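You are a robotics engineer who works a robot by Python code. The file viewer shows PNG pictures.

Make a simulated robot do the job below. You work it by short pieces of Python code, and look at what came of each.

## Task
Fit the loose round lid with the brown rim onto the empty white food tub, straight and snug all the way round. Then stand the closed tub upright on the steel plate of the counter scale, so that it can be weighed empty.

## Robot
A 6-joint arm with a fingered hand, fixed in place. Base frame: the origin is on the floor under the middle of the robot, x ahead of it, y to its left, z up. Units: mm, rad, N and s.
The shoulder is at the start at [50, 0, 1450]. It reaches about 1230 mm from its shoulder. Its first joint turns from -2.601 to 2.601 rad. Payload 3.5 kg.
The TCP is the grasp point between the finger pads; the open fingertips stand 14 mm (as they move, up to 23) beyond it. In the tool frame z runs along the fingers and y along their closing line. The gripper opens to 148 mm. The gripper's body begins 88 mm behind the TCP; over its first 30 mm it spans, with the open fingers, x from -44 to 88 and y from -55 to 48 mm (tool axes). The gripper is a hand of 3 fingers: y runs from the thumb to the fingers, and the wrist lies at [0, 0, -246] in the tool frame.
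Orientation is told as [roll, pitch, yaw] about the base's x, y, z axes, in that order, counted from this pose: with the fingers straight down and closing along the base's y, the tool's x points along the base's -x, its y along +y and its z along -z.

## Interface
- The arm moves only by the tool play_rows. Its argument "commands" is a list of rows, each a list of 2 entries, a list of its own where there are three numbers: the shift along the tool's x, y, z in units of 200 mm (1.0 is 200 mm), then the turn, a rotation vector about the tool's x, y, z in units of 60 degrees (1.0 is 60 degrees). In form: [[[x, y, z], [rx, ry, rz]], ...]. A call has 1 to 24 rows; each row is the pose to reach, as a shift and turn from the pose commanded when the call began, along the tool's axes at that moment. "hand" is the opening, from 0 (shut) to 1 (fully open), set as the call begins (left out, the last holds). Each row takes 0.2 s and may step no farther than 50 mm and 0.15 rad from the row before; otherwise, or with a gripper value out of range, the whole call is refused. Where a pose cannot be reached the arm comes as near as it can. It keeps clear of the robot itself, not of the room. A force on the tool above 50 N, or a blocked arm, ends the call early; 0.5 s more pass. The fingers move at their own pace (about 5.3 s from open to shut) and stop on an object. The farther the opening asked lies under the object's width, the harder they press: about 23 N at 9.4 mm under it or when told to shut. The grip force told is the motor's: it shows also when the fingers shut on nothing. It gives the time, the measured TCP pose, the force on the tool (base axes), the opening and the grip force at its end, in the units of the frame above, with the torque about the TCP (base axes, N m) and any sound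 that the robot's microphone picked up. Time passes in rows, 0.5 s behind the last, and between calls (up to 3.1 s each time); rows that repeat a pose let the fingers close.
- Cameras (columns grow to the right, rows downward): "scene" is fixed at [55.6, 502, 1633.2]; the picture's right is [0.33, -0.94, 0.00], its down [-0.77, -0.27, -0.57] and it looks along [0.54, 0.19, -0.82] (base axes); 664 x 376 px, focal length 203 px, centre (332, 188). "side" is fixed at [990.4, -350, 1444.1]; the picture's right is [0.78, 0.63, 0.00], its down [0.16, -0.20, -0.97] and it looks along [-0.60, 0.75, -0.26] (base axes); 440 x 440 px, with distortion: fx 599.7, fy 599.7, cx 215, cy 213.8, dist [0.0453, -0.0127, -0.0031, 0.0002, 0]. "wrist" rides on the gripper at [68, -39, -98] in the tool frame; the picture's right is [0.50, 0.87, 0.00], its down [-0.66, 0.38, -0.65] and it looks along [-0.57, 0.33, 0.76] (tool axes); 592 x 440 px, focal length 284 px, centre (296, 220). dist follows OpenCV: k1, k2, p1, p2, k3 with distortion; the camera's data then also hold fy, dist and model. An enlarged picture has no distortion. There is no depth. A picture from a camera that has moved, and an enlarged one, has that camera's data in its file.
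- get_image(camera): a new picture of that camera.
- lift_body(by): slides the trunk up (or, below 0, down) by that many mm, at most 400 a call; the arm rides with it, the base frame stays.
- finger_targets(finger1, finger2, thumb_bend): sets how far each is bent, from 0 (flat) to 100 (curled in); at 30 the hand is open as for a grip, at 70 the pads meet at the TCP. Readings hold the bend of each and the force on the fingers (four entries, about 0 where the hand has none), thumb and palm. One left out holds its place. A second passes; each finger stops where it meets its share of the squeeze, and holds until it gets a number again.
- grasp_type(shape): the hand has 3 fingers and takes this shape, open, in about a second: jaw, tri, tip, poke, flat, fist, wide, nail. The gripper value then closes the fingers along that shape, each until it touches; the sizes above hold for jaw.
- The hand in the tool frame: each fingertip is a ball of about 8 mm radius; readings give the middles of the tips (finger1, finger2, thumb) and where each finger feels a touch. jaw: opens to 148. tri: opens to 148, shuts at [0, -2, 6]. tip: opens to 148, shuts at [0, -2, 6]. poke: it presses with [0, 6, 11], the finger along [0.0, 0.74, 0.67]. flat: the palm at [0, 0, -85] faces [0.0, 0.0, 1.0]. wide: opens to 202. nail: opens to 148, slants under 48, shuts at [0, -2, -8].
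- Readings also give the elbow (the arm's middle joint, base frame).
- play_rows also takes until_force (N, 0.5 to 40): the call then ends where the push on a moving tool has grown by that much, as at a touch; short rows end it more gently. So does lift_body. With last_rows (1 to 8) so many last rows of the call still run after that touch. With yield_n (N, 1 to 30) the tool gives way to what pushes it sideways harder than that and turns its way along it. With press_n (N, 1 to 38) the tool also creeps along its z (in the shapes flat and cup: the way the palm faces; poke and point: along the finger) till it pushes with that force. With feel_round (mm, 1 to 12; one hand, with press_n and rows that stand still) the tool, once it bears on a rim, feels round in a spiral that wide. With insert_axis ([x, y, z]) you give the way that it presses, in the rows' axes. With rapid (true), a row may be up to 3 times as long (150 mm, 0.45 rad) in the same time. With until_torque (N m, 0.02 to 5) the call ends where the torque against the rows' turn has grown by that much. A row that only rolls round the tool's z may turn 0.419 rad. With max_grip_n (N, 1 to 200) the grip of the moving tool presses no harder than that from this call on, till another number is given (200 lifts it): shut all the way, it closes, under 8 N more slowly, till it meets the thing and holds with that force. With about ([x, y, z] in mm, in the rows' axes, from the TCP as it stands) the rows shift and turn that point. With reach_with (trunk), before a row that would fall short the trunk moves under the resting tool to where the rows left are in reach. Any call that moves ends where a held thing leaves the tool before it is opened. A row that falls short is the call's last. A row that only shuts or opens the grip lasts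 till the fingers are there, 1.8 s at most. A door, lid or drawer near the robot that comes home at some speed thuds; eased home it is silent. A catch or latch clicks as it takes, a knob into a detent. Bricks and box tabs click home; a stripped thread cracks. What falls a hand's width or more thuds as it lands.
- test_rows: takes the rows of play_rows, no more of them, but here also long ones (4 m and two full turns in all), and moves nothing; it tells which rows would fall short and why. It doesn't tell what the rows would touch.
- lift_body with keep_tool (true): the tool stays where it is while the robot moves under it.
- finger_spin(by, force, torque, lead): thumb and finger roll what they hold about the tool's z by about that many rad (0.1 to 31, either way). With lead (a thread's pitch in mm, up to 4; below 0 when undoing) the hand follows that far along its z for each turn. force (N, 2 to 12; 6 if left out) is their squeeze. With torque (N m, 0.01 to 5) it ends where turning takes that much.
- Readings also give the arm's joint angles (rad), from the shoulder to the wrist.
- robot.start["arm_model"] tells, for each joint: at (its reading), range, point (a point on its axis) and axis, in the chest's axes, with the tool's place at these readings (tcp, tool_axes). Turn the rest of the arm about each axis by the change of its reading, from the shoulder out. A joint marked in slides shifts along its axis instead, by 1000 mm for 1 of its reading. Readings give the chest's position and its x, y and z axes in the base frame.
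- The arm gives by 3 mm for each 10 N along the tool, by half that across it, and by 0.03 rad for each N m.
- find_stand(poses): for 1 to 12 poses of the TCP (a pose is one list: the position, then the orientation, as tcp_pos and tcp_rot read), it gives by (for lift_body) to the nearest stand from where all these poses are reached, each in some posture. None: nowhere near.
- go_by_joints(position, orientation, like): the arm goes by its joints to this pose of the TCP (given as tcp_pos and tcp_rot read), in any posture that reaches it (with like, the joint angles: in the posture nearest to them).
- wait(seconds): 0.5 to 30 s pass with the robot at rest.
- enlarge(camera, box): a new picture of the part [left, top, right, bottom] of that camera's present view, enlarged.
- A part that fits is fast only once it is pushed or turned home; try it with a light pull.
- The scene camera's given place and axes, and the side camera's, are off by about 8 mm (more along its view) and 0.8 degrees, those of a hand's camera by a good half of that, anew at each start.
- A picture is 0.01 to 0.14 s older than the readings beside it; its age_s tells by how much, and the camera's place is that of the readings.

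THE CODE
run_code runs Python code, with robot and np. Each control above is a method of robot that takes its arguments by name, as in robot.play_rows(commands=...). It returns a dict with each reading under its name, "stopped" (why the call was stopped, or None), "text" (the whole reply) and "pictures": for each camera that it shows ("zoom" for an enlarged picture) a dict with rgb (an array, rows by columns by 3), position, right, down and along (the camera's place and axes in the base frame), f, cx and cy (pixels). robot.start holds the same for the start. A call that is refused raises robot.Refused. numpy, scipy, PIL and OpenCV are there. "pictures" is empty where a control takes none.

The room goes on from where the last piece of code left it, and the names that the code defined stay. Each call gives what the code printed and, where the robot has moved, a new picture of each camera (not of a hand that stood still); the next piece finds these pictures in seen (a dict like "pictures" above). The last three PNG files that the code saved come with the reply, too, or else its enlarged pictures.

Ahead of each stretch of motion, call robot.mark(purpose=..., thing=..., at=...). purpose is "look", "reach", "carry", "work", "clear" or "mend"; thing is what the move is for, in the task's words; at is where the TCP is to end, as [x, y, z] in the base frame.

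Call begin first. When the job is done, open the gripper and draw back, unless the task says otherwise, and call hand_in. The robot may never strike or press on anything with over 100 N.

Request:
begin()

```text
The code runs in /workdir/runs/start0.
clock: 0.0
tcp_pos: [613.9, 407.7, 1203.6]
tcp_rot: [-0.001, 0.001, 0.001]
wrist_force: [-0.4, 0.0, -0.2]
ft_torque: [0.02, -0.02, 0.0]
gripper_width: 147.6
grip_force: 0.1
shape: jaw
bend: [30.0, 30.0, 30.0]
finger forces: [0.1, 0.1, 0.1, 0.0, 0.0, 0.0]
fingertips: [[70.9, 40.9, 6.3], [-70.2, 40.7, 5.6], [-0.6, -81.6, 6.8]]
joint angles: [-0.627, 0.0, 0.12, 0.134, 0.0, -1.571, -0.944]
elbow: [531.7, 348.9, 1453.5]
trunk travel left (down, up): [-965.0, 5.0]
chest position: [-0.3, 0.5, 1448.6]
chest axes: [[1.0, 0.0, 0.0], [0.0, 1.0, -0.0001], [0.0, 0.0001, 1.0]]
at 0 s; pictures: scene, wrist, side
```

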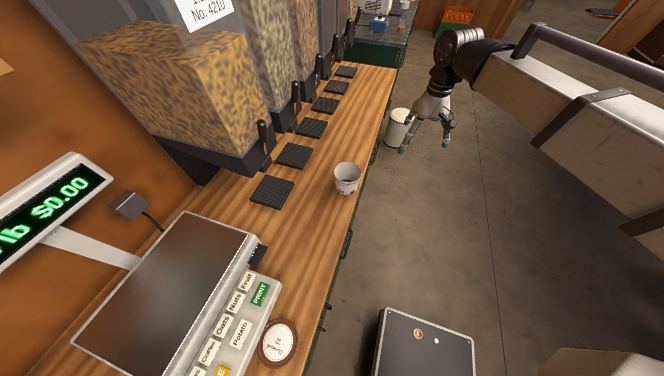

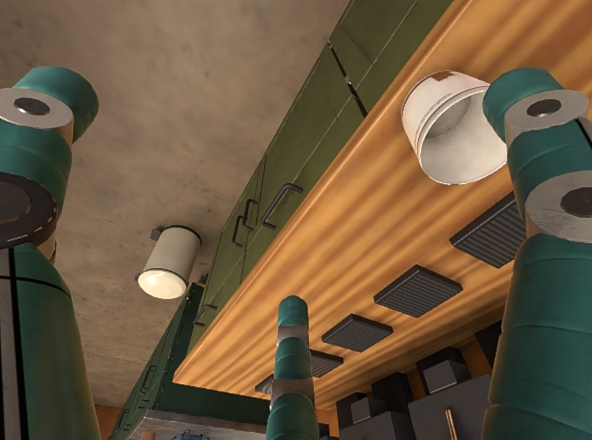

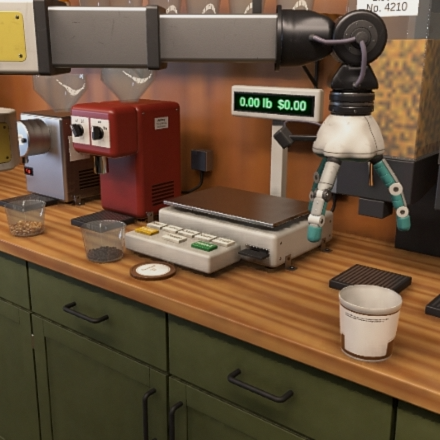

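```python
import numpy as np, json
from PIL import Image
s=robot.start
print({k:(v if k not in('pictures',) else list(v)) for k,v in s.items()})
for c,p in s['pictures'].items():
    print(c,{k:v for k,v in p.items() if k!='rgb'})
Z={}
Z['side_tub']=robot.enlarge(camera='side',box=[325,275,415,365])['pictures']['zoom']
Z['side_lid']=robot.enlarge(camera='side',box=[115,235,190,310])['pictures']['zoom']
Z['scene_lid']=robot.enlarge(camera='scene',box=[245,310,311,376])['pictures']['zoom']
for k,p in Z.items():
    print(k,p['rgb'].shape,{k:v for k,v in p.items() if k!='rgb'})
```

```text
{'stopped': None, 'text': 'clock: 0.0\ntcp_pos: [613.9, 407.7, 1203.6]\ntcp_rot: [-0.001, 0.001, 0.001]\nwrist_force: [-0.4, 0.0, -0.2]\nft_torque: [0.02, -0.02, 0.0]\ngripper_width: 147.6\ngrip_force: 0.1\nshape: jaw\nbend: [30.0, 30.0, 30.0]\nfinger forces: [0.1, 0.1, 0.1, 0.0, 0.0, 0.0]\nfingertips: [[70.9, 40.9, 6.3], [-70.2, 40.7, 5.6], [-0.6, -81.6, 6.8]]\njoint angles: [-0.627, 0.0, 0.12, 0.134, 0.0, -1.571, -0.944]\nelbow: [531.7, 348.9, 1453.5]\ntrunk travel left (down, up): [-965.0, 5.0]\nchest position: [-0.3, 0.5, 1448.6]\nchest axes: [[1.0, 0.0, 0.0], [0.0, 1.0, -0.0001], [0.0, 0.0001, 1.0]]', 'clock': 0.0, 'tcp_pos': [613.9, 407.7, 1203.6], 'tcp_rot': [-0.001, 0.001, 0.001], 'wrist_force': [-0.4, 0.0, -0.2], 'ft_torque': [0.02, -0.02, 0.0], 'gripper_width': 147.6, 'grip_force': 0.1, 'shape': 'jaw', 'bend': [30.0, 30.0, 30.0], 'finger forces': [0.1, 0.1, 0.1, 0.0, 0.0, 0.0], 'fingertips': [[70.9, 40.9, 6.3], [-70.2, 40.7, 5.6], [-0.6, -81.6, 6.8]], 'joint angles': [-0.627, 0.0, 0.12, 0.134, 0.0, -1.571, -0.944], 'elbow': [531.7, 348.9, 1453.5], 'trunk travel left (down, up)': [-965.0, 5.0], 'chest position': [-0.3, 0.5, 1448.6], 'chest axes': [[1.0, 0.0, 0.0], [0.0, 1.0, -0.0001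], [0.0, 0.0001, 1.0]], 'pictures': ['scene', 'wrist', 'side'], 'arm_model': {'at': [-0.62588, 0.0, 0.1206, 0.13387, 0.0, -1.5708, -0.94492], 'range': [[-2.56563, 2.56563], [0.0, 0.0], [0.0, 0.27925], [0.0, 0.27925], [-2.86234, 2.86234], [-2.00713, 2.00713], [-3.00197, 3.00197]], 'point': [[50.0, -0.2, -109.9], [50.0, -0.2, 0.1], [407.1, 258.0, 0.1], [531.8, 348.1, 0.1], [531.8, 348.1, 0.1], [612.8, 406.7, 0.1], [612.8, 406.7, -64.9]], 'axis': [[0.0, 0.0001, -1.0], [0.0, 0.0, 0.0], [0.8104, 0.5859, 0.0001], [0.8104, 0.5859, 0.0001], [0.8104, 0.5859, 0.0001], [0.5859, -0.8104, 0.0], [0.0, 0.0001, -1.0]], 'slides': [False, False, True, True, False, False, False], 'tcp': [612.8, 406.7, -245.6], 'tool_axes': [[-1.0, 0.0, 0.0], [0.0, 1.0, 0.0001], [0.0, 0.0001, -1.0]]}}
scene {'position': array([  55.6,  502. , 1633.2]), 'right': array([ 0.3319, -0.9433,  0.    ]), 'down': array([-0.7722, -0.2717, -0.5744]), 'along': array([ 0.5419,  0.1906, -0.8186]), 'f': 202.6, 'cx': 332.0, 'cy': 188.0, 'age_s': 0.082}
wrist {'position': array([ 545.3,  367.5, 1301. ]), 'right': array([-5.006e-01,  8.656e-01, -4.000e-04]), 'down': array([0.6555, 0.3793, 0.653 ]), 'along': array([ 0.5654,  0.3267, -0.7574]), 'f': 283.6, 'cx': 296.0, 'cy': 220.0, 'age_s': 0.085}
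side {'position': array([ 990.4, -350. , 1444.1]), 'right': array([0.7805, 0.6252, 0.    ]), 'down': array([ 0.1628, -0.2033, -0.9655]), 'along': array([-0.6036,  0.7536, -0.2604]), 'f': 599.7, 'cx': 215.0, 'cy': 213.8, 'fy': 599.7, 'dist': array([ 0.0453, -0.0127, -0.0031,  0.0002,  0.    ]), 'model': 'radial', 'age_s': 0.074}
side_tub (440, 440, 3) {'position': array([ 990.4, -350. , 1444.1]), 'right': array([0.7805, 0.6252, 0.    ]), 'down': array([ 0.1628, -0.2033, -0.9655]), 'along': array([-0.6036,  0.7536, -0.2604]), 'f': 2938.0, 'cx': -536.4, 'cy': -299.5, 'age_s': 0.074}
side_lid (440, 440, 3) {'position': array([ 990.4, -350. , 1444.1]), 'right': array([0.7805, 0.6252, 0.    ]), 'down': array([ 0.1628, -0.2033, -0.9655]), 'along': array([-0.6036,  0.7536, -0.2604]), 'f': 3517.8, 'cx': 586.3, 'cy': -124.6, 'age_s': 0.074}
scene_lid (376, 664, 3) {'position': array([  55.6,  502. , 1633.2]), 'right': array([ 0.3319, -0.9433,  0.    ]), 'down': array([-0.7722, -0.2717, -0.5744]), 'along': array([ 0.5419,  0.1906, -0.8186]), 'f': 1154.5, 'cx': 639.6, 'cy': -695.0, 'age_s': 0.082}
at 0 s; pictures: 002_zoom.png, 003_zoom.png, 004_zoom.png
```

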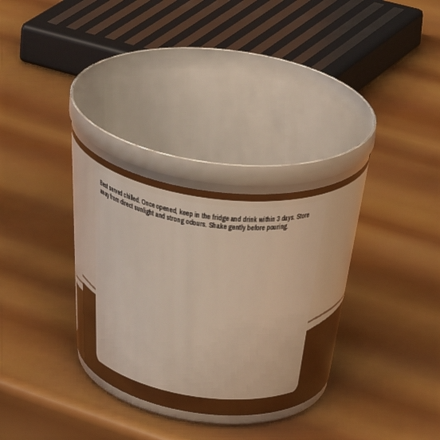

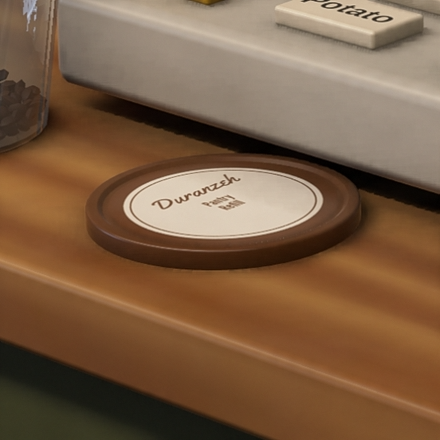

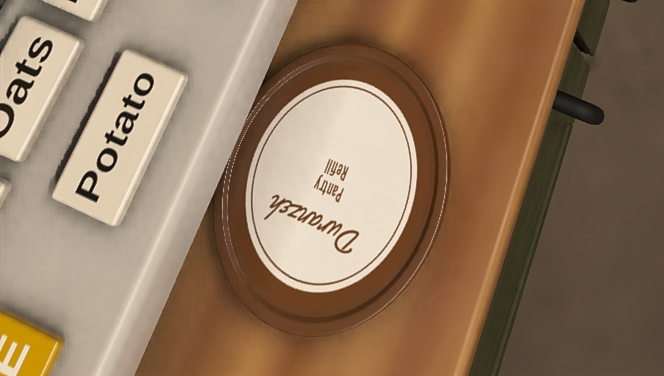

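```python
Z['scene_tub']=robot.enlarge(camera='scene',box=[312,148,382,208])['pictures']['zoom']
Z['wrist_tub']=robot.enlarge(camera='wrist',box=[380,55,540,200])['pictures']['zoom']
Z['side_scale']=robot.enlarge(camera='side',box=[105,110,335,340])['pictures']['zoom']
for k,p in Z.items():
    print(k,p['rgb'].shape,{k:v for k,v in p.items() if k in('f','cx','cy')})
```

```text
side_tub (440, 440, 3) {'f': 2938.0, 'cx': -536.4, 'cy': -299.5}
side_lid (440, 440, 3) {'f': 3517.8, 'cx': 586.3, 'cy': -124.6}
scene_lid (376, 664, 3) {'f': 1154.5, 'cx': 639.6, 'cy': -695.0}
scene_tub (376, 664, 3) {'f': 1269.9, 'cx': 238.0, 'cy': 250.7}
wrist_tub (440, 592, 3) {'f': 860.6, 'cx': -201.7, 'cy': 500.7}
side_scale (440, 440, 3) {'f': 1149.1, 'cx': 210.4, 'cy': 198.1}
at 0 s; pictures: 005_zoom.png, 006_zoom.png, 007_zoom.png
```

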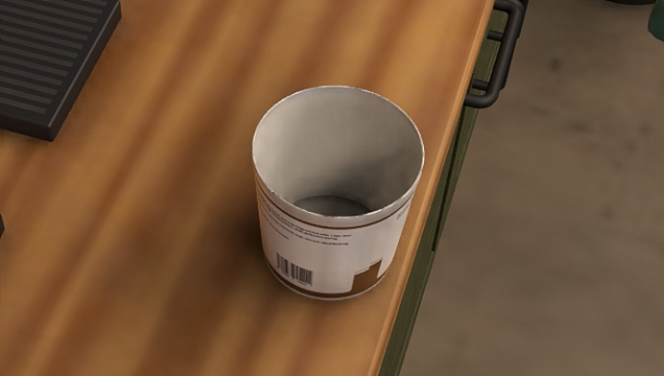

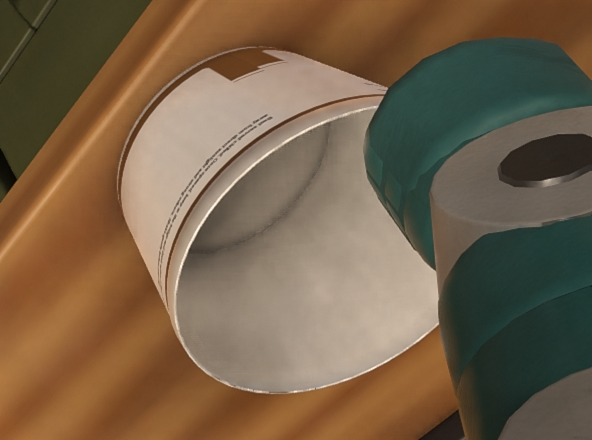

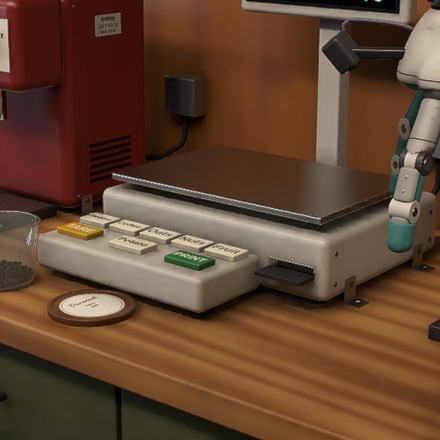

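```python
import cv2
from scipy.optimize import least_squares
from scipy.spatial.transform import Rotation as Rot
def ray(p,u,v):
    if 'dist' in p and p.get('dist') is not None:
        K=np.array([[p['f'],0,p['cx']],[0,p.get('fy',p['f']),p['cy']],[0,0,1]])
        x,y=cv2.undistortPoints(np.array([[[u,v]]],float),K,np.array(p['dist']))[0,0]
    else:
        x,y=(u-p['cx'])/p['f'],(v-p['cy'])/p['f']
    d=x*np.array(p['right'])+y*np.array(p['down'])+np.array(p['along'])
    return np.array(p['position'],float),d/np.linalg.norm(d)
def proj(p,X):
    X=np.atleast_2d(X)-p['position']
    z=X@p['along'];x=X@p['right']/z;y=X@p['down']/z
    if 'dist' in p:
        k1,k2,p1,p2,k3=p['dist'];r2=x*x+y*y;g=1+k1*r2+k2*r2*r2
        x,y=x*g+2*p1*x*y+p2*(r2+2*x*x),y*g+p1*(r2+2*y*y)+2*p2*x*y
    return np.stack([p['cx']+p['f']*x,p['cy']+p['f']*y],1)
def tri(*obs):
    A=np.zeros((3,3));b=np.zeros(3);R=[ray(*o) for o in obs]
    for o,d in R:
        M=np.eye(3)-np.outer(d,d);A+=M;b+=M@o
    X=np.linalg.solve(A,b)
    return X.round(1),[round(np.linalg.norm(np.cross(X-o,d)),1) for o,d in R]
def onz(p,u,v,z):
    o,d=ray(p,u,v);return o+d*(z-o[2])/d[2]
print('tub top',tri((Z['side_tub'],223,108),(Z['scene_tub'],338,151)))
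print('tub top',tri((Z['side_tub'],223,108),(Z['scene_tub'],338,151),(Z['wrist_tub'],330,243)))
print('tub top',tri((Z['side_tub'],223,108),(Z['wrist_tub'],330,243)))
print('lid',tri((Z['side_lid'],224,203),(Z['scene_lid'],332,186)))
Z['scene_scale']=robot.enlarge(camera='scene',box=[50,190,330,376])['pictures']['zoom']
Z['scene_mats']=robot.enlarge(camera='scene',box=[230,50,410,220])['pictures']['zoom']
Z['side_hand']=robot.enlarge(camera='side',box=[260,120,440,330])['pictures']['zoom']
```

```text
tub top (array([ 571. ,  617.5, 1008.3]), [np.float64(6.9), np.float64(6.9)])
tub top (array([ 569.1,  612.5, 1005.4]), [np.float64(12.4), np.float64(2.9), np.float64(11.4)])
tub top (array([ 572. ,  603.5, 1012.6]), [np.float64(11.3), np.float64(11.3)])
lid (array([-14.3, 642.4, 920.9]), [np.float64(10.3), np.float64(10.3)])
at 0 s; pictures: 008_zoom.png, 009_zoom.png, 010_zoom.png
```

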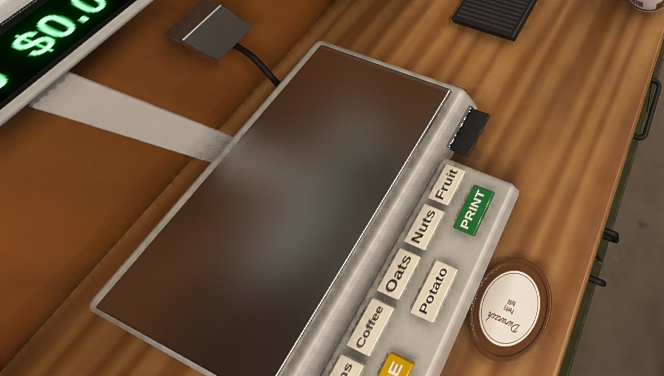

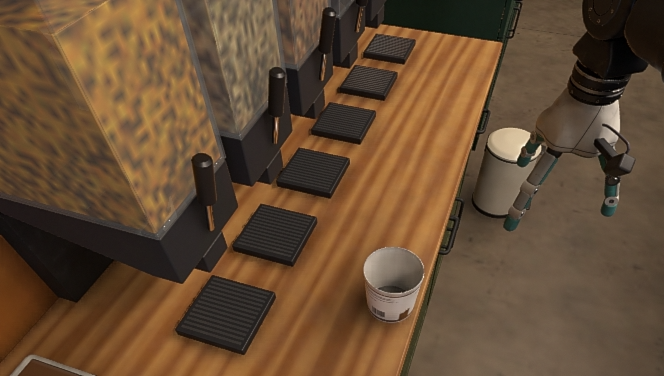

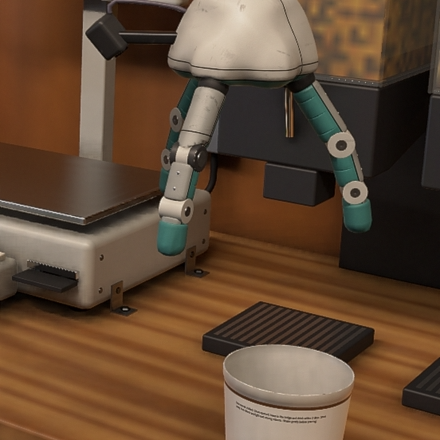

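```python
Z['scene_hand']=robot.enlarge(camera='scene',box=[375,100,475,162])['pictures']['zoom']
Z['side_hand2']=robot.enlarge(camera='side',box=[300,150,420,270])['pictures']['zoom']
Z['side_mat']=robot.enlarge(camera='side',box=[320,230,440,350])['pictures']['zoom']
Z['scene_mat']=robot.enlarge(camera='scene',box=[225,140,345,212])['pictures']['zoom']
Z['wrist_mat']=robot.enlarge(camera='wrist',box=[300,180,540,370])['pictures']['zoom']
Z['side_keys']=robot.enlarge(camera='side',box=[120,180,250,310])['pictures']['zoom']
Z['scene_keys']=robot.enlarge(camera='scene',box=[160,266,340,376])['pictures']['zoom']
def show(p,name,scale=2,pts=None,grid=50,crop=None,curves=None):
    im=np.ascontiguousarray(p['rgb']).copy()
    x0=y0=0
    if crop: x0,y0,x1,y1=crop; im=im[y0:y1,x0:x1]
    im=cv2.resize(im,None,fx=scale,fy=scale,interpolation=cv2.INTER_CUBIC)
    H,W=im.shape[:2]
    if grid:
        for x in range(-(-x0//grid)*grid,x0+int(W/scale),grid):
            cv2.putText(im,str(x),(int((x-x0)*scale)+2,12),0,0.4,(0,255,255),1)
            for y in range(-(-y0//grid)*grid,y0+int(H/scale),grid):
                cv2.drawMarker(im,(int((x-x0)*scale),int((y-y0)*scale)),(0,255,255),0,5,1)
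        for y in range(-(-y0//grid)*grid,y0+int(H/scale),grid):
            cv2.putText(im,str(y),(2,int((y-y0)*scale)-2),0,0.4,(0,255,255),1)
    if pts is not None:
        for q in pts: cv2.drawMarker(im,(int((q[0]-x0)*scale),int((q[1]-y0)*scale)),(255,0,0),1,7,1)
    if curves is not None:
        cols=[(0,255,0),(255,0,255),(0,128,255),(255,255,0)]
        for i,c in enumerate(curves):
            for q in c: cv2.circle(im,(int((q[0]-x0)*scale),int((q[1]-y0)*scale)),1,cols[i%4],-1)
    Image.fromarray(im).save(name)
show(Z['scene_hand'],'a.png');show(Z['side_hand2'],'b.png');show(Z['side_mat'],'c.png')
```

```text
at 0 s; pictures: a.png, b.png, c.png
```

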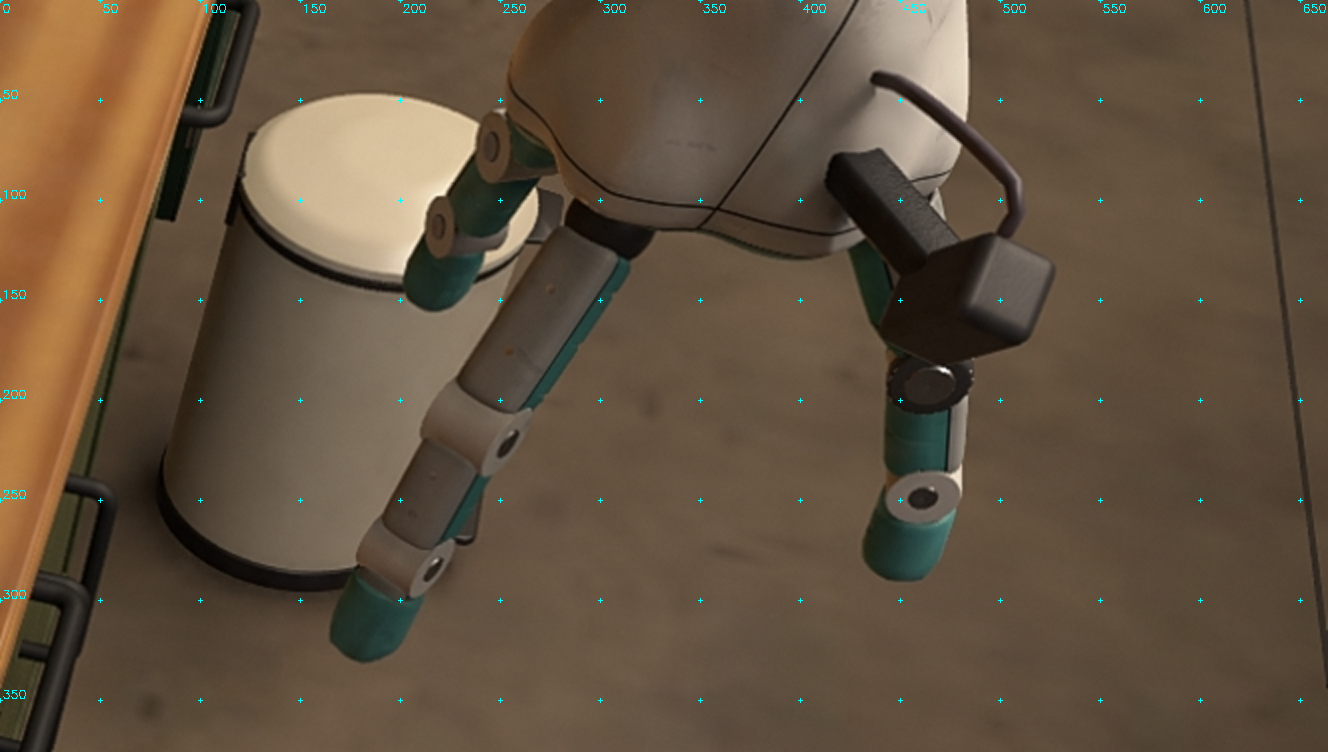

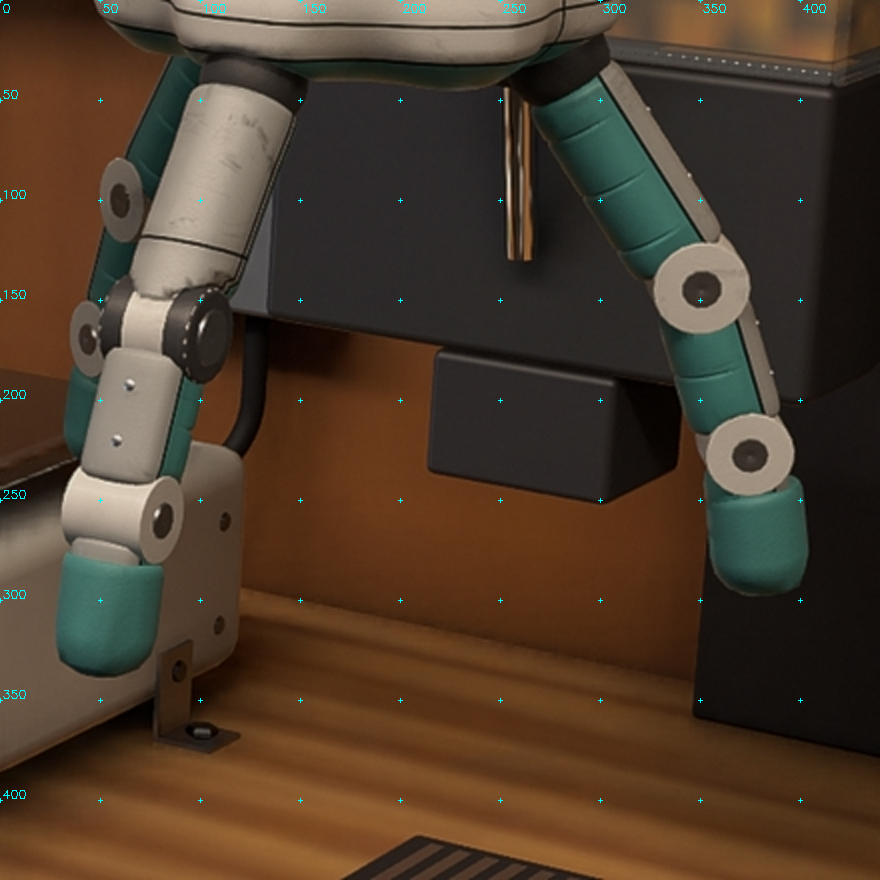

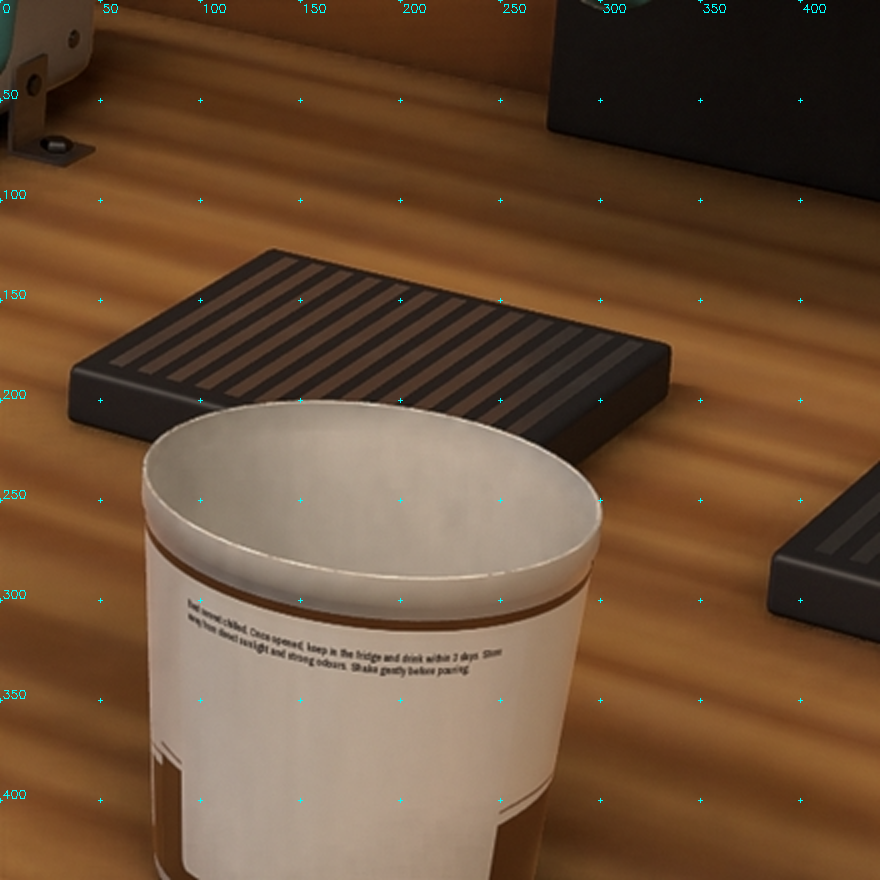

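```python
show(Z['scene_mat'],'a.png');show(Z['wrist_mat'],'b.png');show(s['pictures']['wrist'],'c.png')
```

```text
at 0 s; pictures: a.png, b.png, c.png
```

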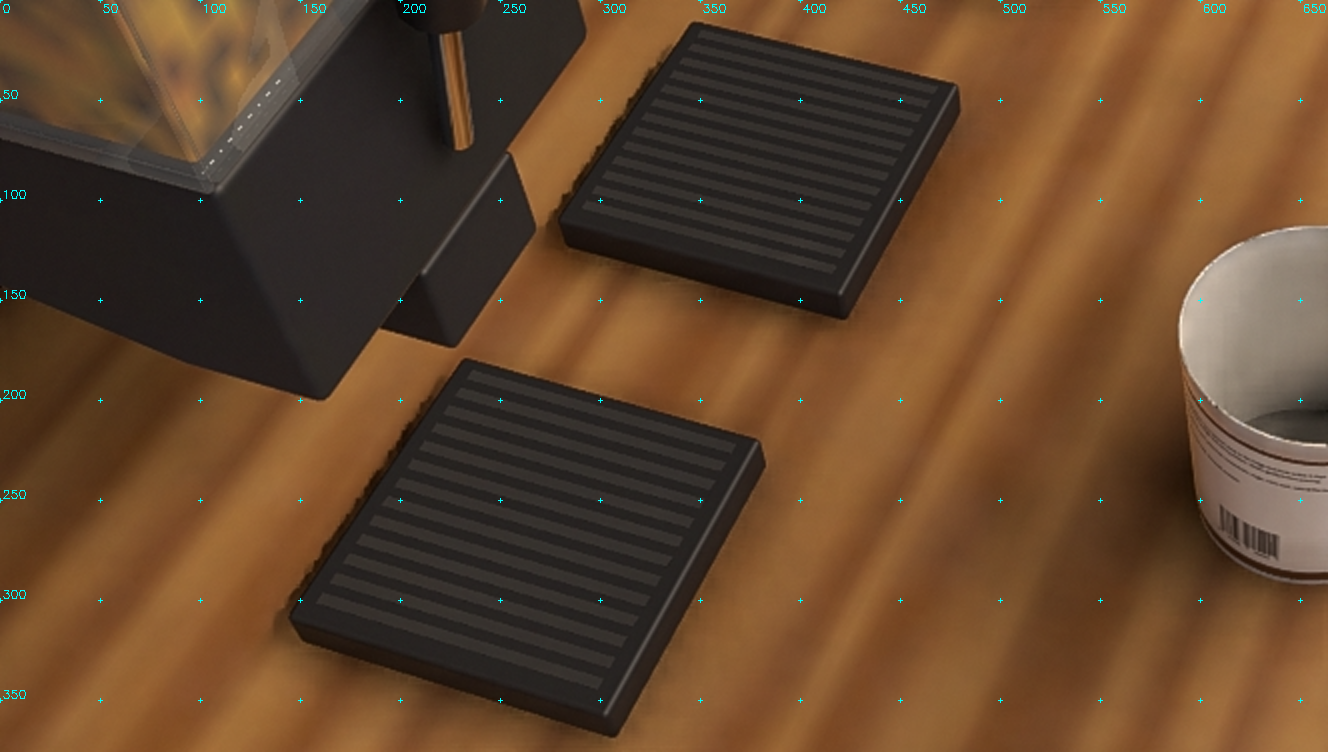

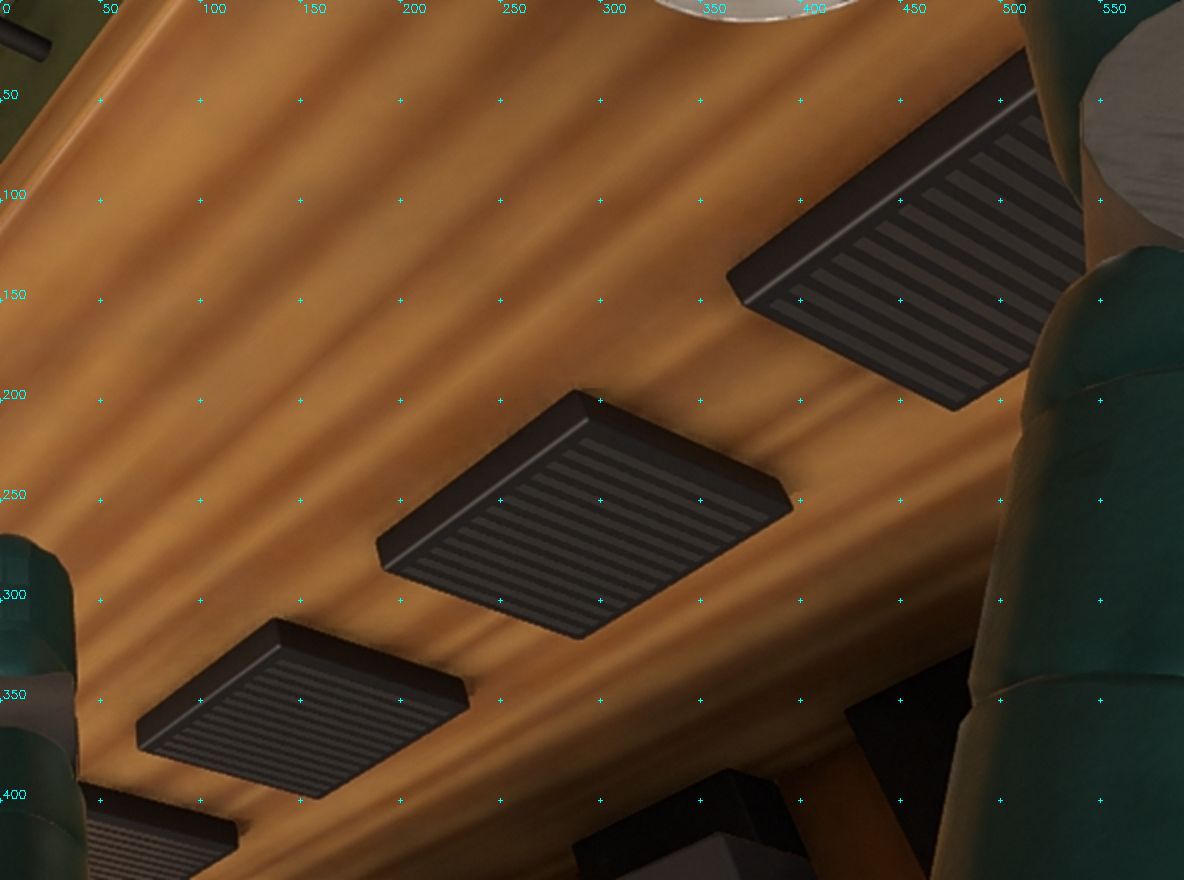

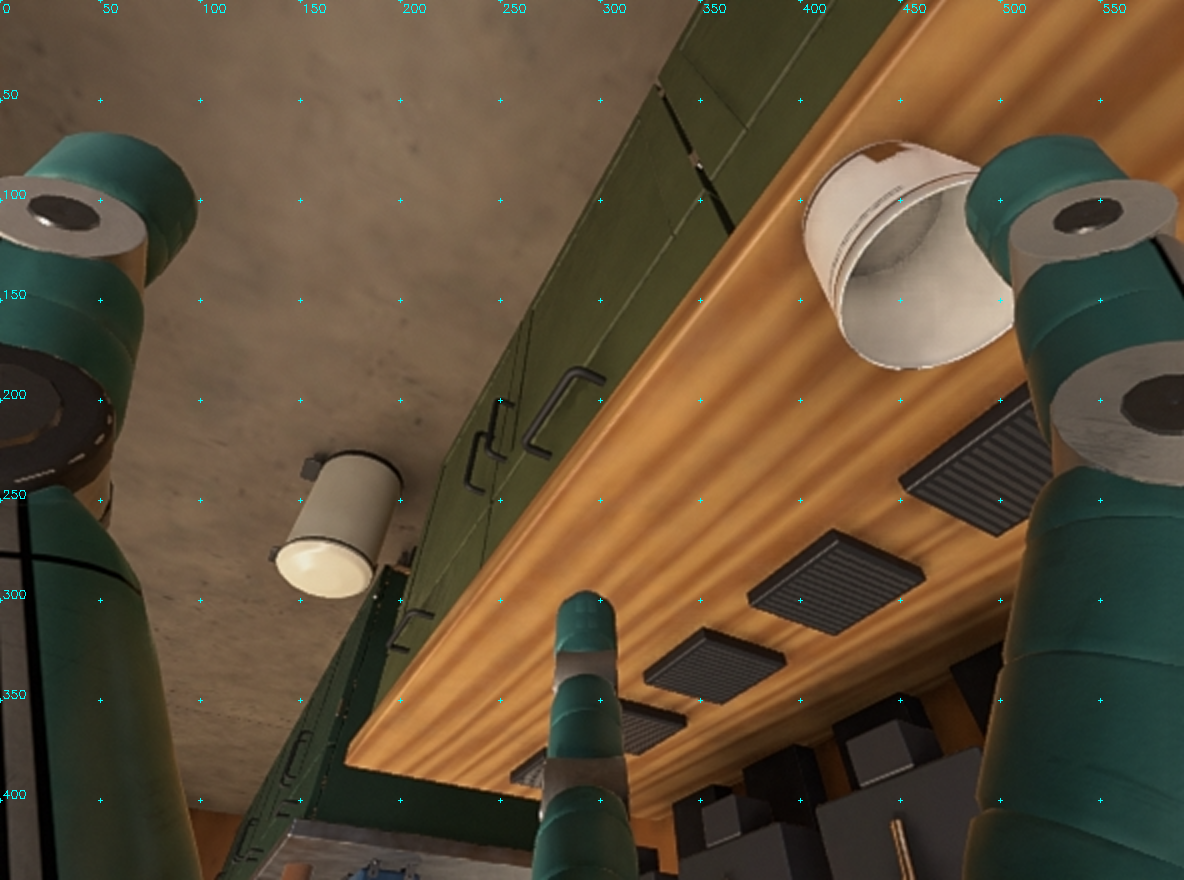

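```python
show(Z['side_keys'],'a.png');show(Z['scene_keys'],'b.png');show(Z['side_scale'],'c.png')
```

```text
at 0 s; pictures: a.png, b.png, c.png
```

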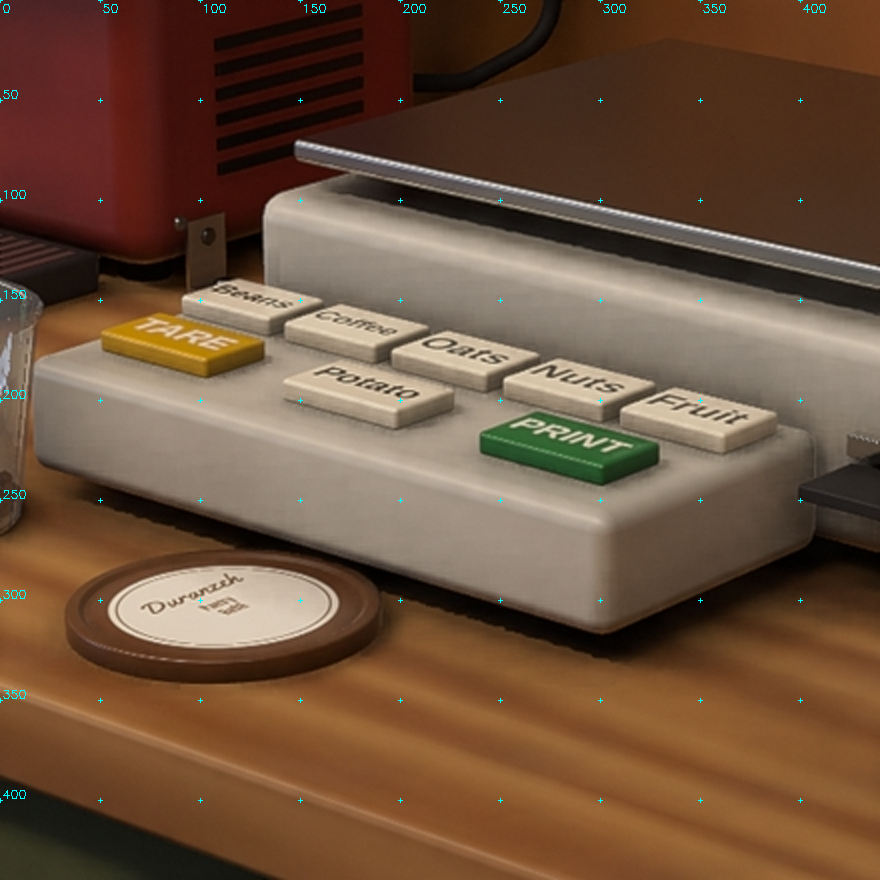

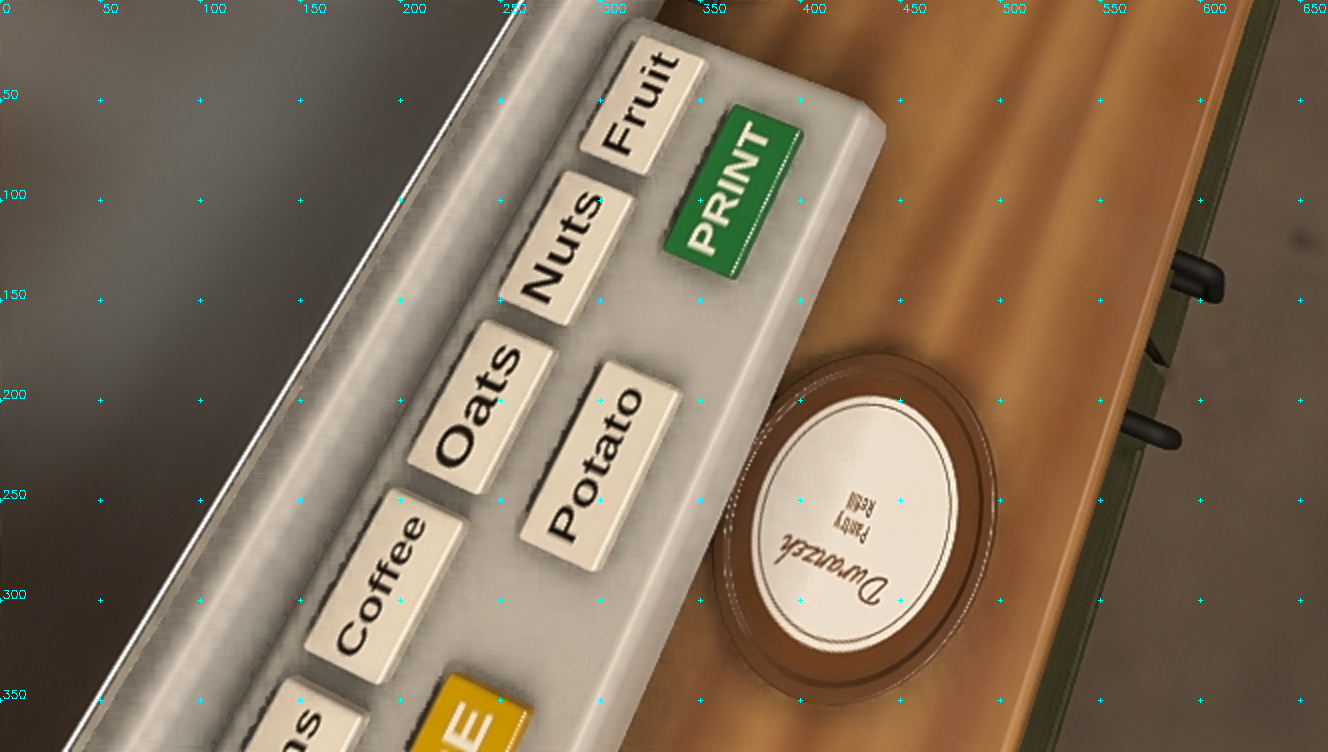

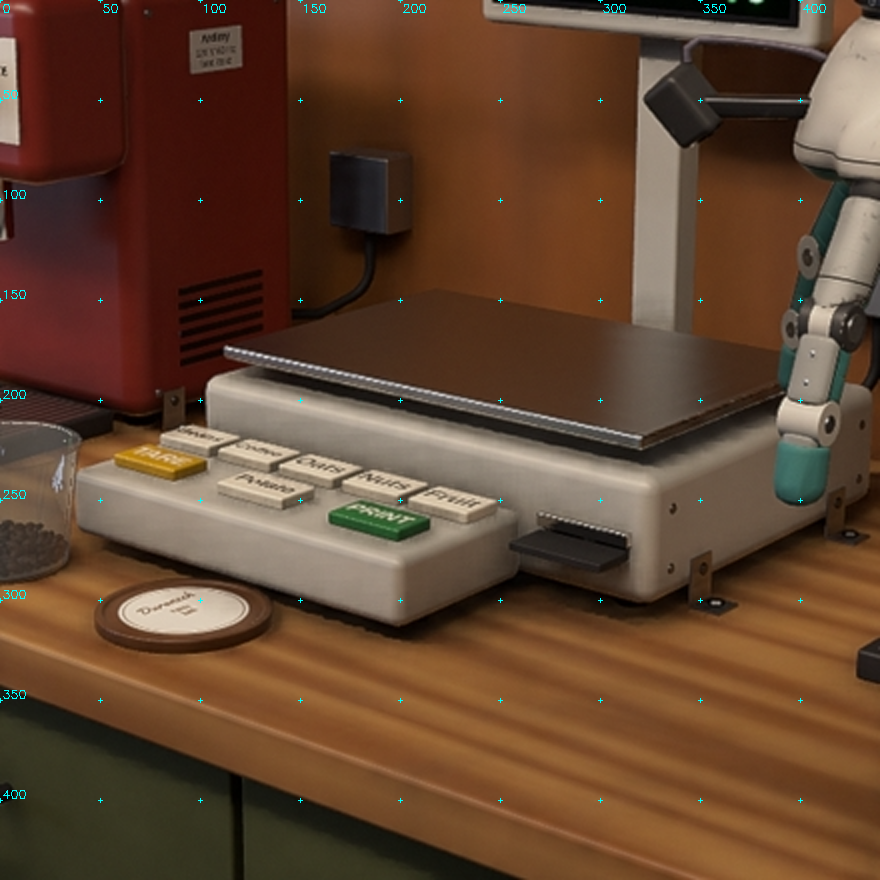

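```python
def pose_of(r):
    R=Rot.from_euler('xyz',r['tcp_rot']).as_matrix()@np.diag([-1.,1,-1])
    return np.array(r['tcp_pos'],float),R
def camkind(name): return name.split('_')[0]
def corr(p,c):
    # c: 6 numbers in the camera's own axes: shift, rotation vector
    A=np.stack([p['right'],p['down'],p['along']],1)
    U,_,Vt=np.linalg.svd(A);A=U@Vt
    q=dict(p);q['position']=np.array(p['position'])+A@c[:3]
    B=A@Rot.from_rotvec(c[3:]).as_matrix()
    q['right'],q['down'],q['along']=B.T
    return q
P={
 'm1A':[('side_mat',136.5,124.5),('scene_mat',144.5,308)],
 'm1B':[('side_mat',335.5,172.5),('scene_mat',232,179),('wrist_mat',477.5,205.5)],
 'm1C':[('side_mat',35.5,183),('scene_mat',304,357)],
 'm1D':[('scene_mat',380,220),('wrist_mat',372,152)],
 'm2A':[('scene_mat',279.5,110),('wrist_mat',397,254.5)],
 'm2B':[('scene_mat',346,11),('wrist_mat',290,320)],
 'm2C':[('scene_mat',420,147.5),('wrist_mat',294,209),('side_mat',386,277.5)],
 'm2D':[('scene_mat',479,42),('wrist_mat',191.5,284.5)],
 'kP':[('side_keys',285,217.5),('scene_keys',366.5,94.5)],
 'kPo':[('side_keys',184.5,192.5),('scene_keys',300.3,232)],
 'kF':[('side_keys',349,204.5),('scene_keys',321,52)],
 'kC':[('side_keys',178,162.3),('scene_keys',193,292)],
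 'plFR':[('side_scale',321,219),('scene_scale',450,90)],
 'plBL':[('side_scale',217,145),('scene_scale',95,306)],
 'lidP':[('side_lid',221,202),('scene_lid',328,180)],
 'f1':[('scene_hand',183,313)],
 'f2':[('scene_hand',217,140),('side_hand2',380,277)],
 'th':[('scene_hand',451,273),('side_hand2',53.5,316)],
}
T0=np.array([613.2,407.1,1203.2])
KN={'f1':(T0+[-70.6,40.8,-6],1.2),'f2':(T0+[70.6,40.8,-6],1.2),'th':(T0+[0,-81.7,-6],1.2)}
SAMEZ=[['m1A','m1B','m1C','m1D','m2A','m2B','m2C','m2D'],['kP','kPo'],['kF','kC'],['plFR','plBL']]
SAMEY=[]
cams=['scene','side','wrist']
def BA(P,KN,SAMEZ,CIRC={},verbose=True,extra=None):
    names=list(P);cn=list(CIRC)
    x0=[0.]*18
    for n in names:
        x0+=list(KN[n][0] if n in KN else tri(*[(Z[o[0]],o[1],o[2]) for o in P[n]])[0])
    for n in cn: x0+=list(CIRC[n]['init'])
    def unpack(x):
        C={c:x[6*i:6*i+6] for i,c in enumerate(cams)}
        X={n:x[18+3*i:21+3*i] for i,n in enumerate(names)}
        b=18+3*len(names)
        K={n:x[b+4*i:b+4*i+4] for i,n in enumerate(cn)}
        return C,X,K
    def res(x,rep=False):
        C,X,K=unpack(x);r=[];cache={}
        def cam(k):
            if k not in cache: cache[k]=corr(Z[k],C[camkind(k)])
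            return cache[k]
        for c in cams:
            sc=0.55 if c=='wrist' else 1
            r+=list(C[c][:3]/(np.array([5,5,8])*sc))+list(C[c][3:]/(0.009*sc))
        for n in names:
            for k,u,v in P[n]:
                p=cam(k);d=(X[n]-p['position'])@p['along']
                e=(proj(p,X[n])[0]-[u,v])/p['f']*d
                r+=list(e/0.8)
                if rep: print(n,k,e.round(1),X[n].round(1))
            if n in KN: r+=list((X[n]-KN[n][0])/KN[n][1])
        for g in SAMEZ:
            z=np.array([X[n][2] for n in g]);r+=list((z-z.mean())/0.4)
        for n in cn:
            for k,pts in CIRC[n]['obs'].items():
                e=circ_res(cam(k),K[n],pts)
                r+=list(e/0.4*np.sqrt(8/len(e)))
                if rep: print(n,k,'rms',np.sqrt((e**2).mean()).round(2),K[n].round(1))
        if extra: r+=list(extra(C,X,K,cam))
        return np.array(r)
    sol=least_squares(res,np.array(x0),x_scale='jac')
    if verbose: res(sol.x,True)
    C,X,K=unpack(sol.x)
    cov=np.linalg.pinv(sol.jac.T@sol.jac);sd=unpack(np.sqrt(np.diag(cov)))
    for c in cams: print(c,C[c][:3].round(1),np.degrees(C[c][3:]).round(2))
    print('cost',sol.cost,'sd',{n:v.round(1) for n,v in sd[2].items()})
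    return C,X,K
def circ3(k,n=360):
    a=np.linspace(0,2*np.pi,n,endpoint=False)
    return np.stack([k[0]+k[3]*np.cos(a),k[1]+k[3]*np.sin(a),0*a+k[2]],1)
def circ_res(p,k,pts):
    q=proj(p,circ3(k,180));pts=np.array(pts,float)
    t=np.roll(q,-1,0)-np.roll(q,1,0);t/=np.linalg.norm(t,axis=1)[:,None]
    D=pts[:,None]-q[None];i=(D**2).sum(2).argmin(1)
    d=pts-q[i];e=d[:,0]*t[i,1]-d[:,1]*t[i,0]
    return e/p['f']*((np.array(k[:3])-p['position'])@p['along'])
C,X,K=BA(P,KN,SAMEZ)
def cz(k): return corr(Z[k],C[camkind(k)])
print('tub top',tri((cz('side_tub'),223,108),(cz('scene_tub'),338,151)))
show(Z['side_tub'],'a.png');show(Z['scene_tub'],'b.png',3,crop=(200,50,480,330),grid=20);show(Z['wrist_tub'],'c.png')
```

```text
m1A side_mat [-0.9 -0.2] [433.9 932.4 937.6]
m1A scene_mat [-0.1 -1.2] [433.9 932.4 937.6]
m1B side_mat [-1.4  0. ] [561.7 929.8 937.8]
m1B scene_mat [-1.3 -0.4] [561.7 929.8 937.8]
m1B wrist_mat [-1.6  0.4] [561.7 929.8 937.8]
m1C side_mat [-0.2 -0.1] [427.8 802.6 937.7]
m1C scene_mat [ 0.  -0.2] [427.8 802.6 937.7]
m1D scene_mat [ 2.2 -6.3] [564.8 800.3 937.1]
m1D wrist_mat [ 3.6 -4.1] [564.8 800.3 937.1]
m2A scene_mat [-0.7  1.4] [639.4 925.5 937.9]
m2A wrist_mat [-1.   0.8] [639.4 925.5 937.9]
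m2B scene_mat [-1.3  5.1] [764.2 921.  938. ]
m2B wrist_mat [-2.3  4.1] [764.2 921.  938. ]
m2C scene_mat [ 2.7 -3. ] [639.6 795.8 938.1]
m2C wrist_mat [ 4.9 -5.4] [639.6 795.8 938.1]
m2C side_mat [3.4 1.5] [639.6 795.8 938.1]
m2D scene_mat [-0.  -0.5] [767.8 793.5 937.7]
m2D wrist_mat [ 0.1 -0.5] [767.8 793.5 937.7]
kP side_keys [0.1 0.6] [151.5 719.4 980.7]
kP scene_keys [-0.1  0.1] [151.5 719.4 980.7]
kPo side_keys [ 0.1 -0.7] [ 60.6 721.6 980.4]
kPo scene_keys [0.2 0. ] [ 60.6 721.6 980.4]
kF side_keys [-0.1  0.6] [168.9 769.5 980.7]
kF scene_keys [-0.2 -0.1] [168.9 769.5 980.7]
kC side_keys [ 0.1 -0.6] [ 11.  773.2 980.4]
kC scene_keys [0.2 0.1] [ 11.  773.2 980.4]
plFR side_scale [-0.3  1.4] [ 277.   809.7 1030. ]
plFR scene_scale [-0.5 -0.3] [ 277.   809.7 1030. ]
plBL side_scale [-1.1 -1. ] [ -49.5 1047.6 1029.5]
plBL scene_scale [-0.2 -1. ] [ -49.5 1047.6 1029.5]
lidP side_lid [ 3.  -0.3] [ 66.6 640.7 923. ]
lidP scene_lid [1.4 2.3] [ 66.6 640.7 923. ]
f1 scene_hand [-0.7  2.6] [ 546.7  447.4 1202.1]
f2 scene_hand [-2.5 -0.3] [ 689.   443.6 1197.4]
f2 side_hand2 [-2.2 -0.6] [ 689.   443.6 1197.4]
th scene_hand [1.2 1. ] [ 617.3  329.4 1196.6]
th side_hand2 [-1.1 -0.6] [ 617.3  329.4 1196.6]
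scene [ 14.  -16.1  77.1] [1.55 1.6  2.43]
side [-22.8   1.7  55.9] [-0.88  2.52 -0.28]
wrist [ 39.8 -55.9 -66.8] [ 4.27  4.08 -1.77]
cost 1041.9833679073595 sd {}
tub top (array([ 600.5,  592. , 1017.8]), [np.float64(0.2), np.float64(0.2)])
at 0 s; pictures: a.png, b.png, c.png
```

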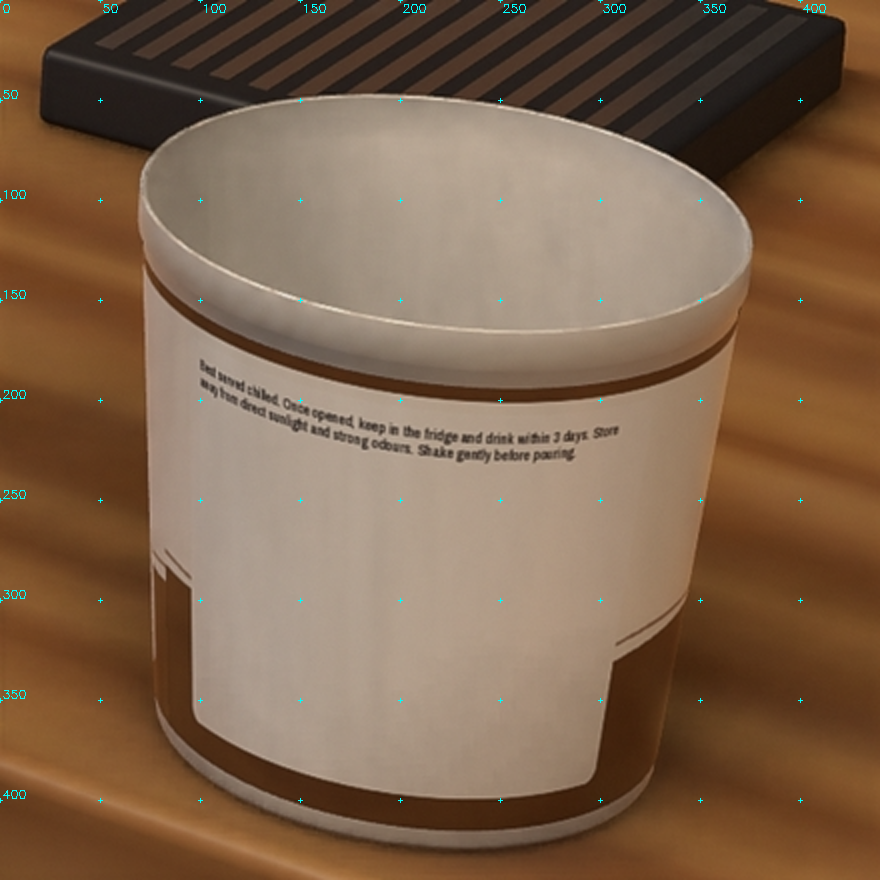

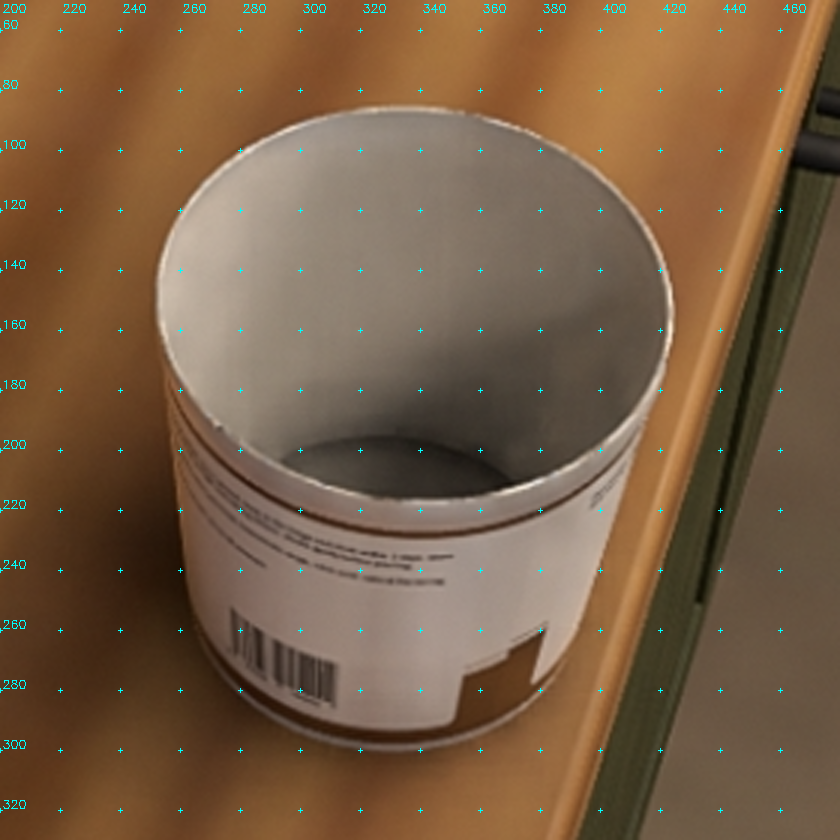

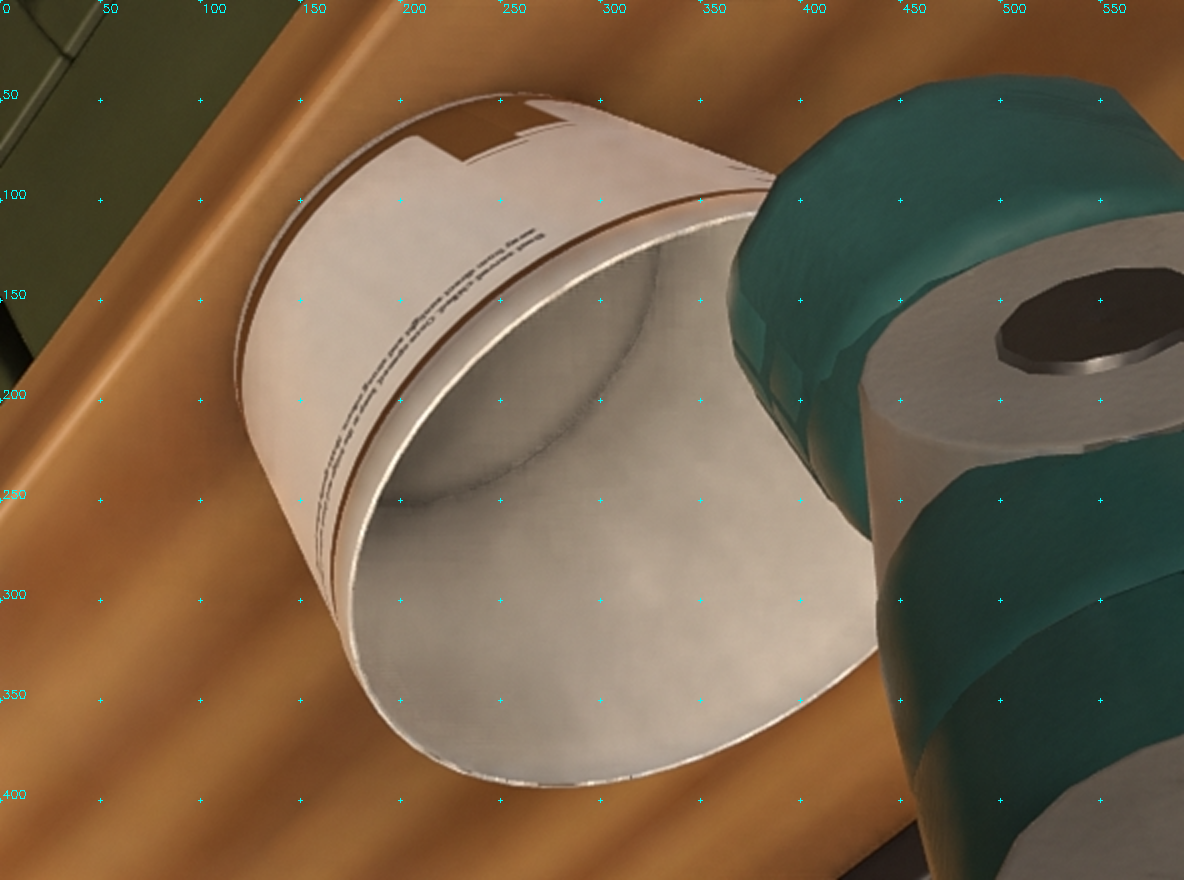

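```python
for n in P:
    if n[0]=='m':
        print(n,[(o[0],onz(Z[o[0]],o[1],o[2],930).round(0)[:2]) for o in P[n]])
```

```text
m1A [('side_mat', array([379., 982.])), ('scene_mat', array([357., 967.]))]
m1B [('side_mat', array([519., 979.])), ('scene_mat', array([494., 968.])), ('wrist_mat', array([730., 948.]))]
m1C [('side_mat', array([377., 841.])), ('scene_mat', array([359., 829.]))]
m1D [('scene_mat', array([496., 830.])), ('wrist_mat', array([730., 813.]))]
m2A [('scene_mat', array([578., 968.])), ('wrist_mat', array([813., 947.]))]
m2B [('scene_mat', array([714., 970.])), ('wrist_mat', array([949., 946.]))]
m2C [('scene_mat', array([579., 832.])), ('wrist_mat', array([814., 813.])), ('side_mat', array([605., 835.]))]
m2D [('scene_mat', array([717., 833.])), ('wrist_mat', array([950., 812.]))]
at 0 s; pictures: none, as the robot has not moved
```

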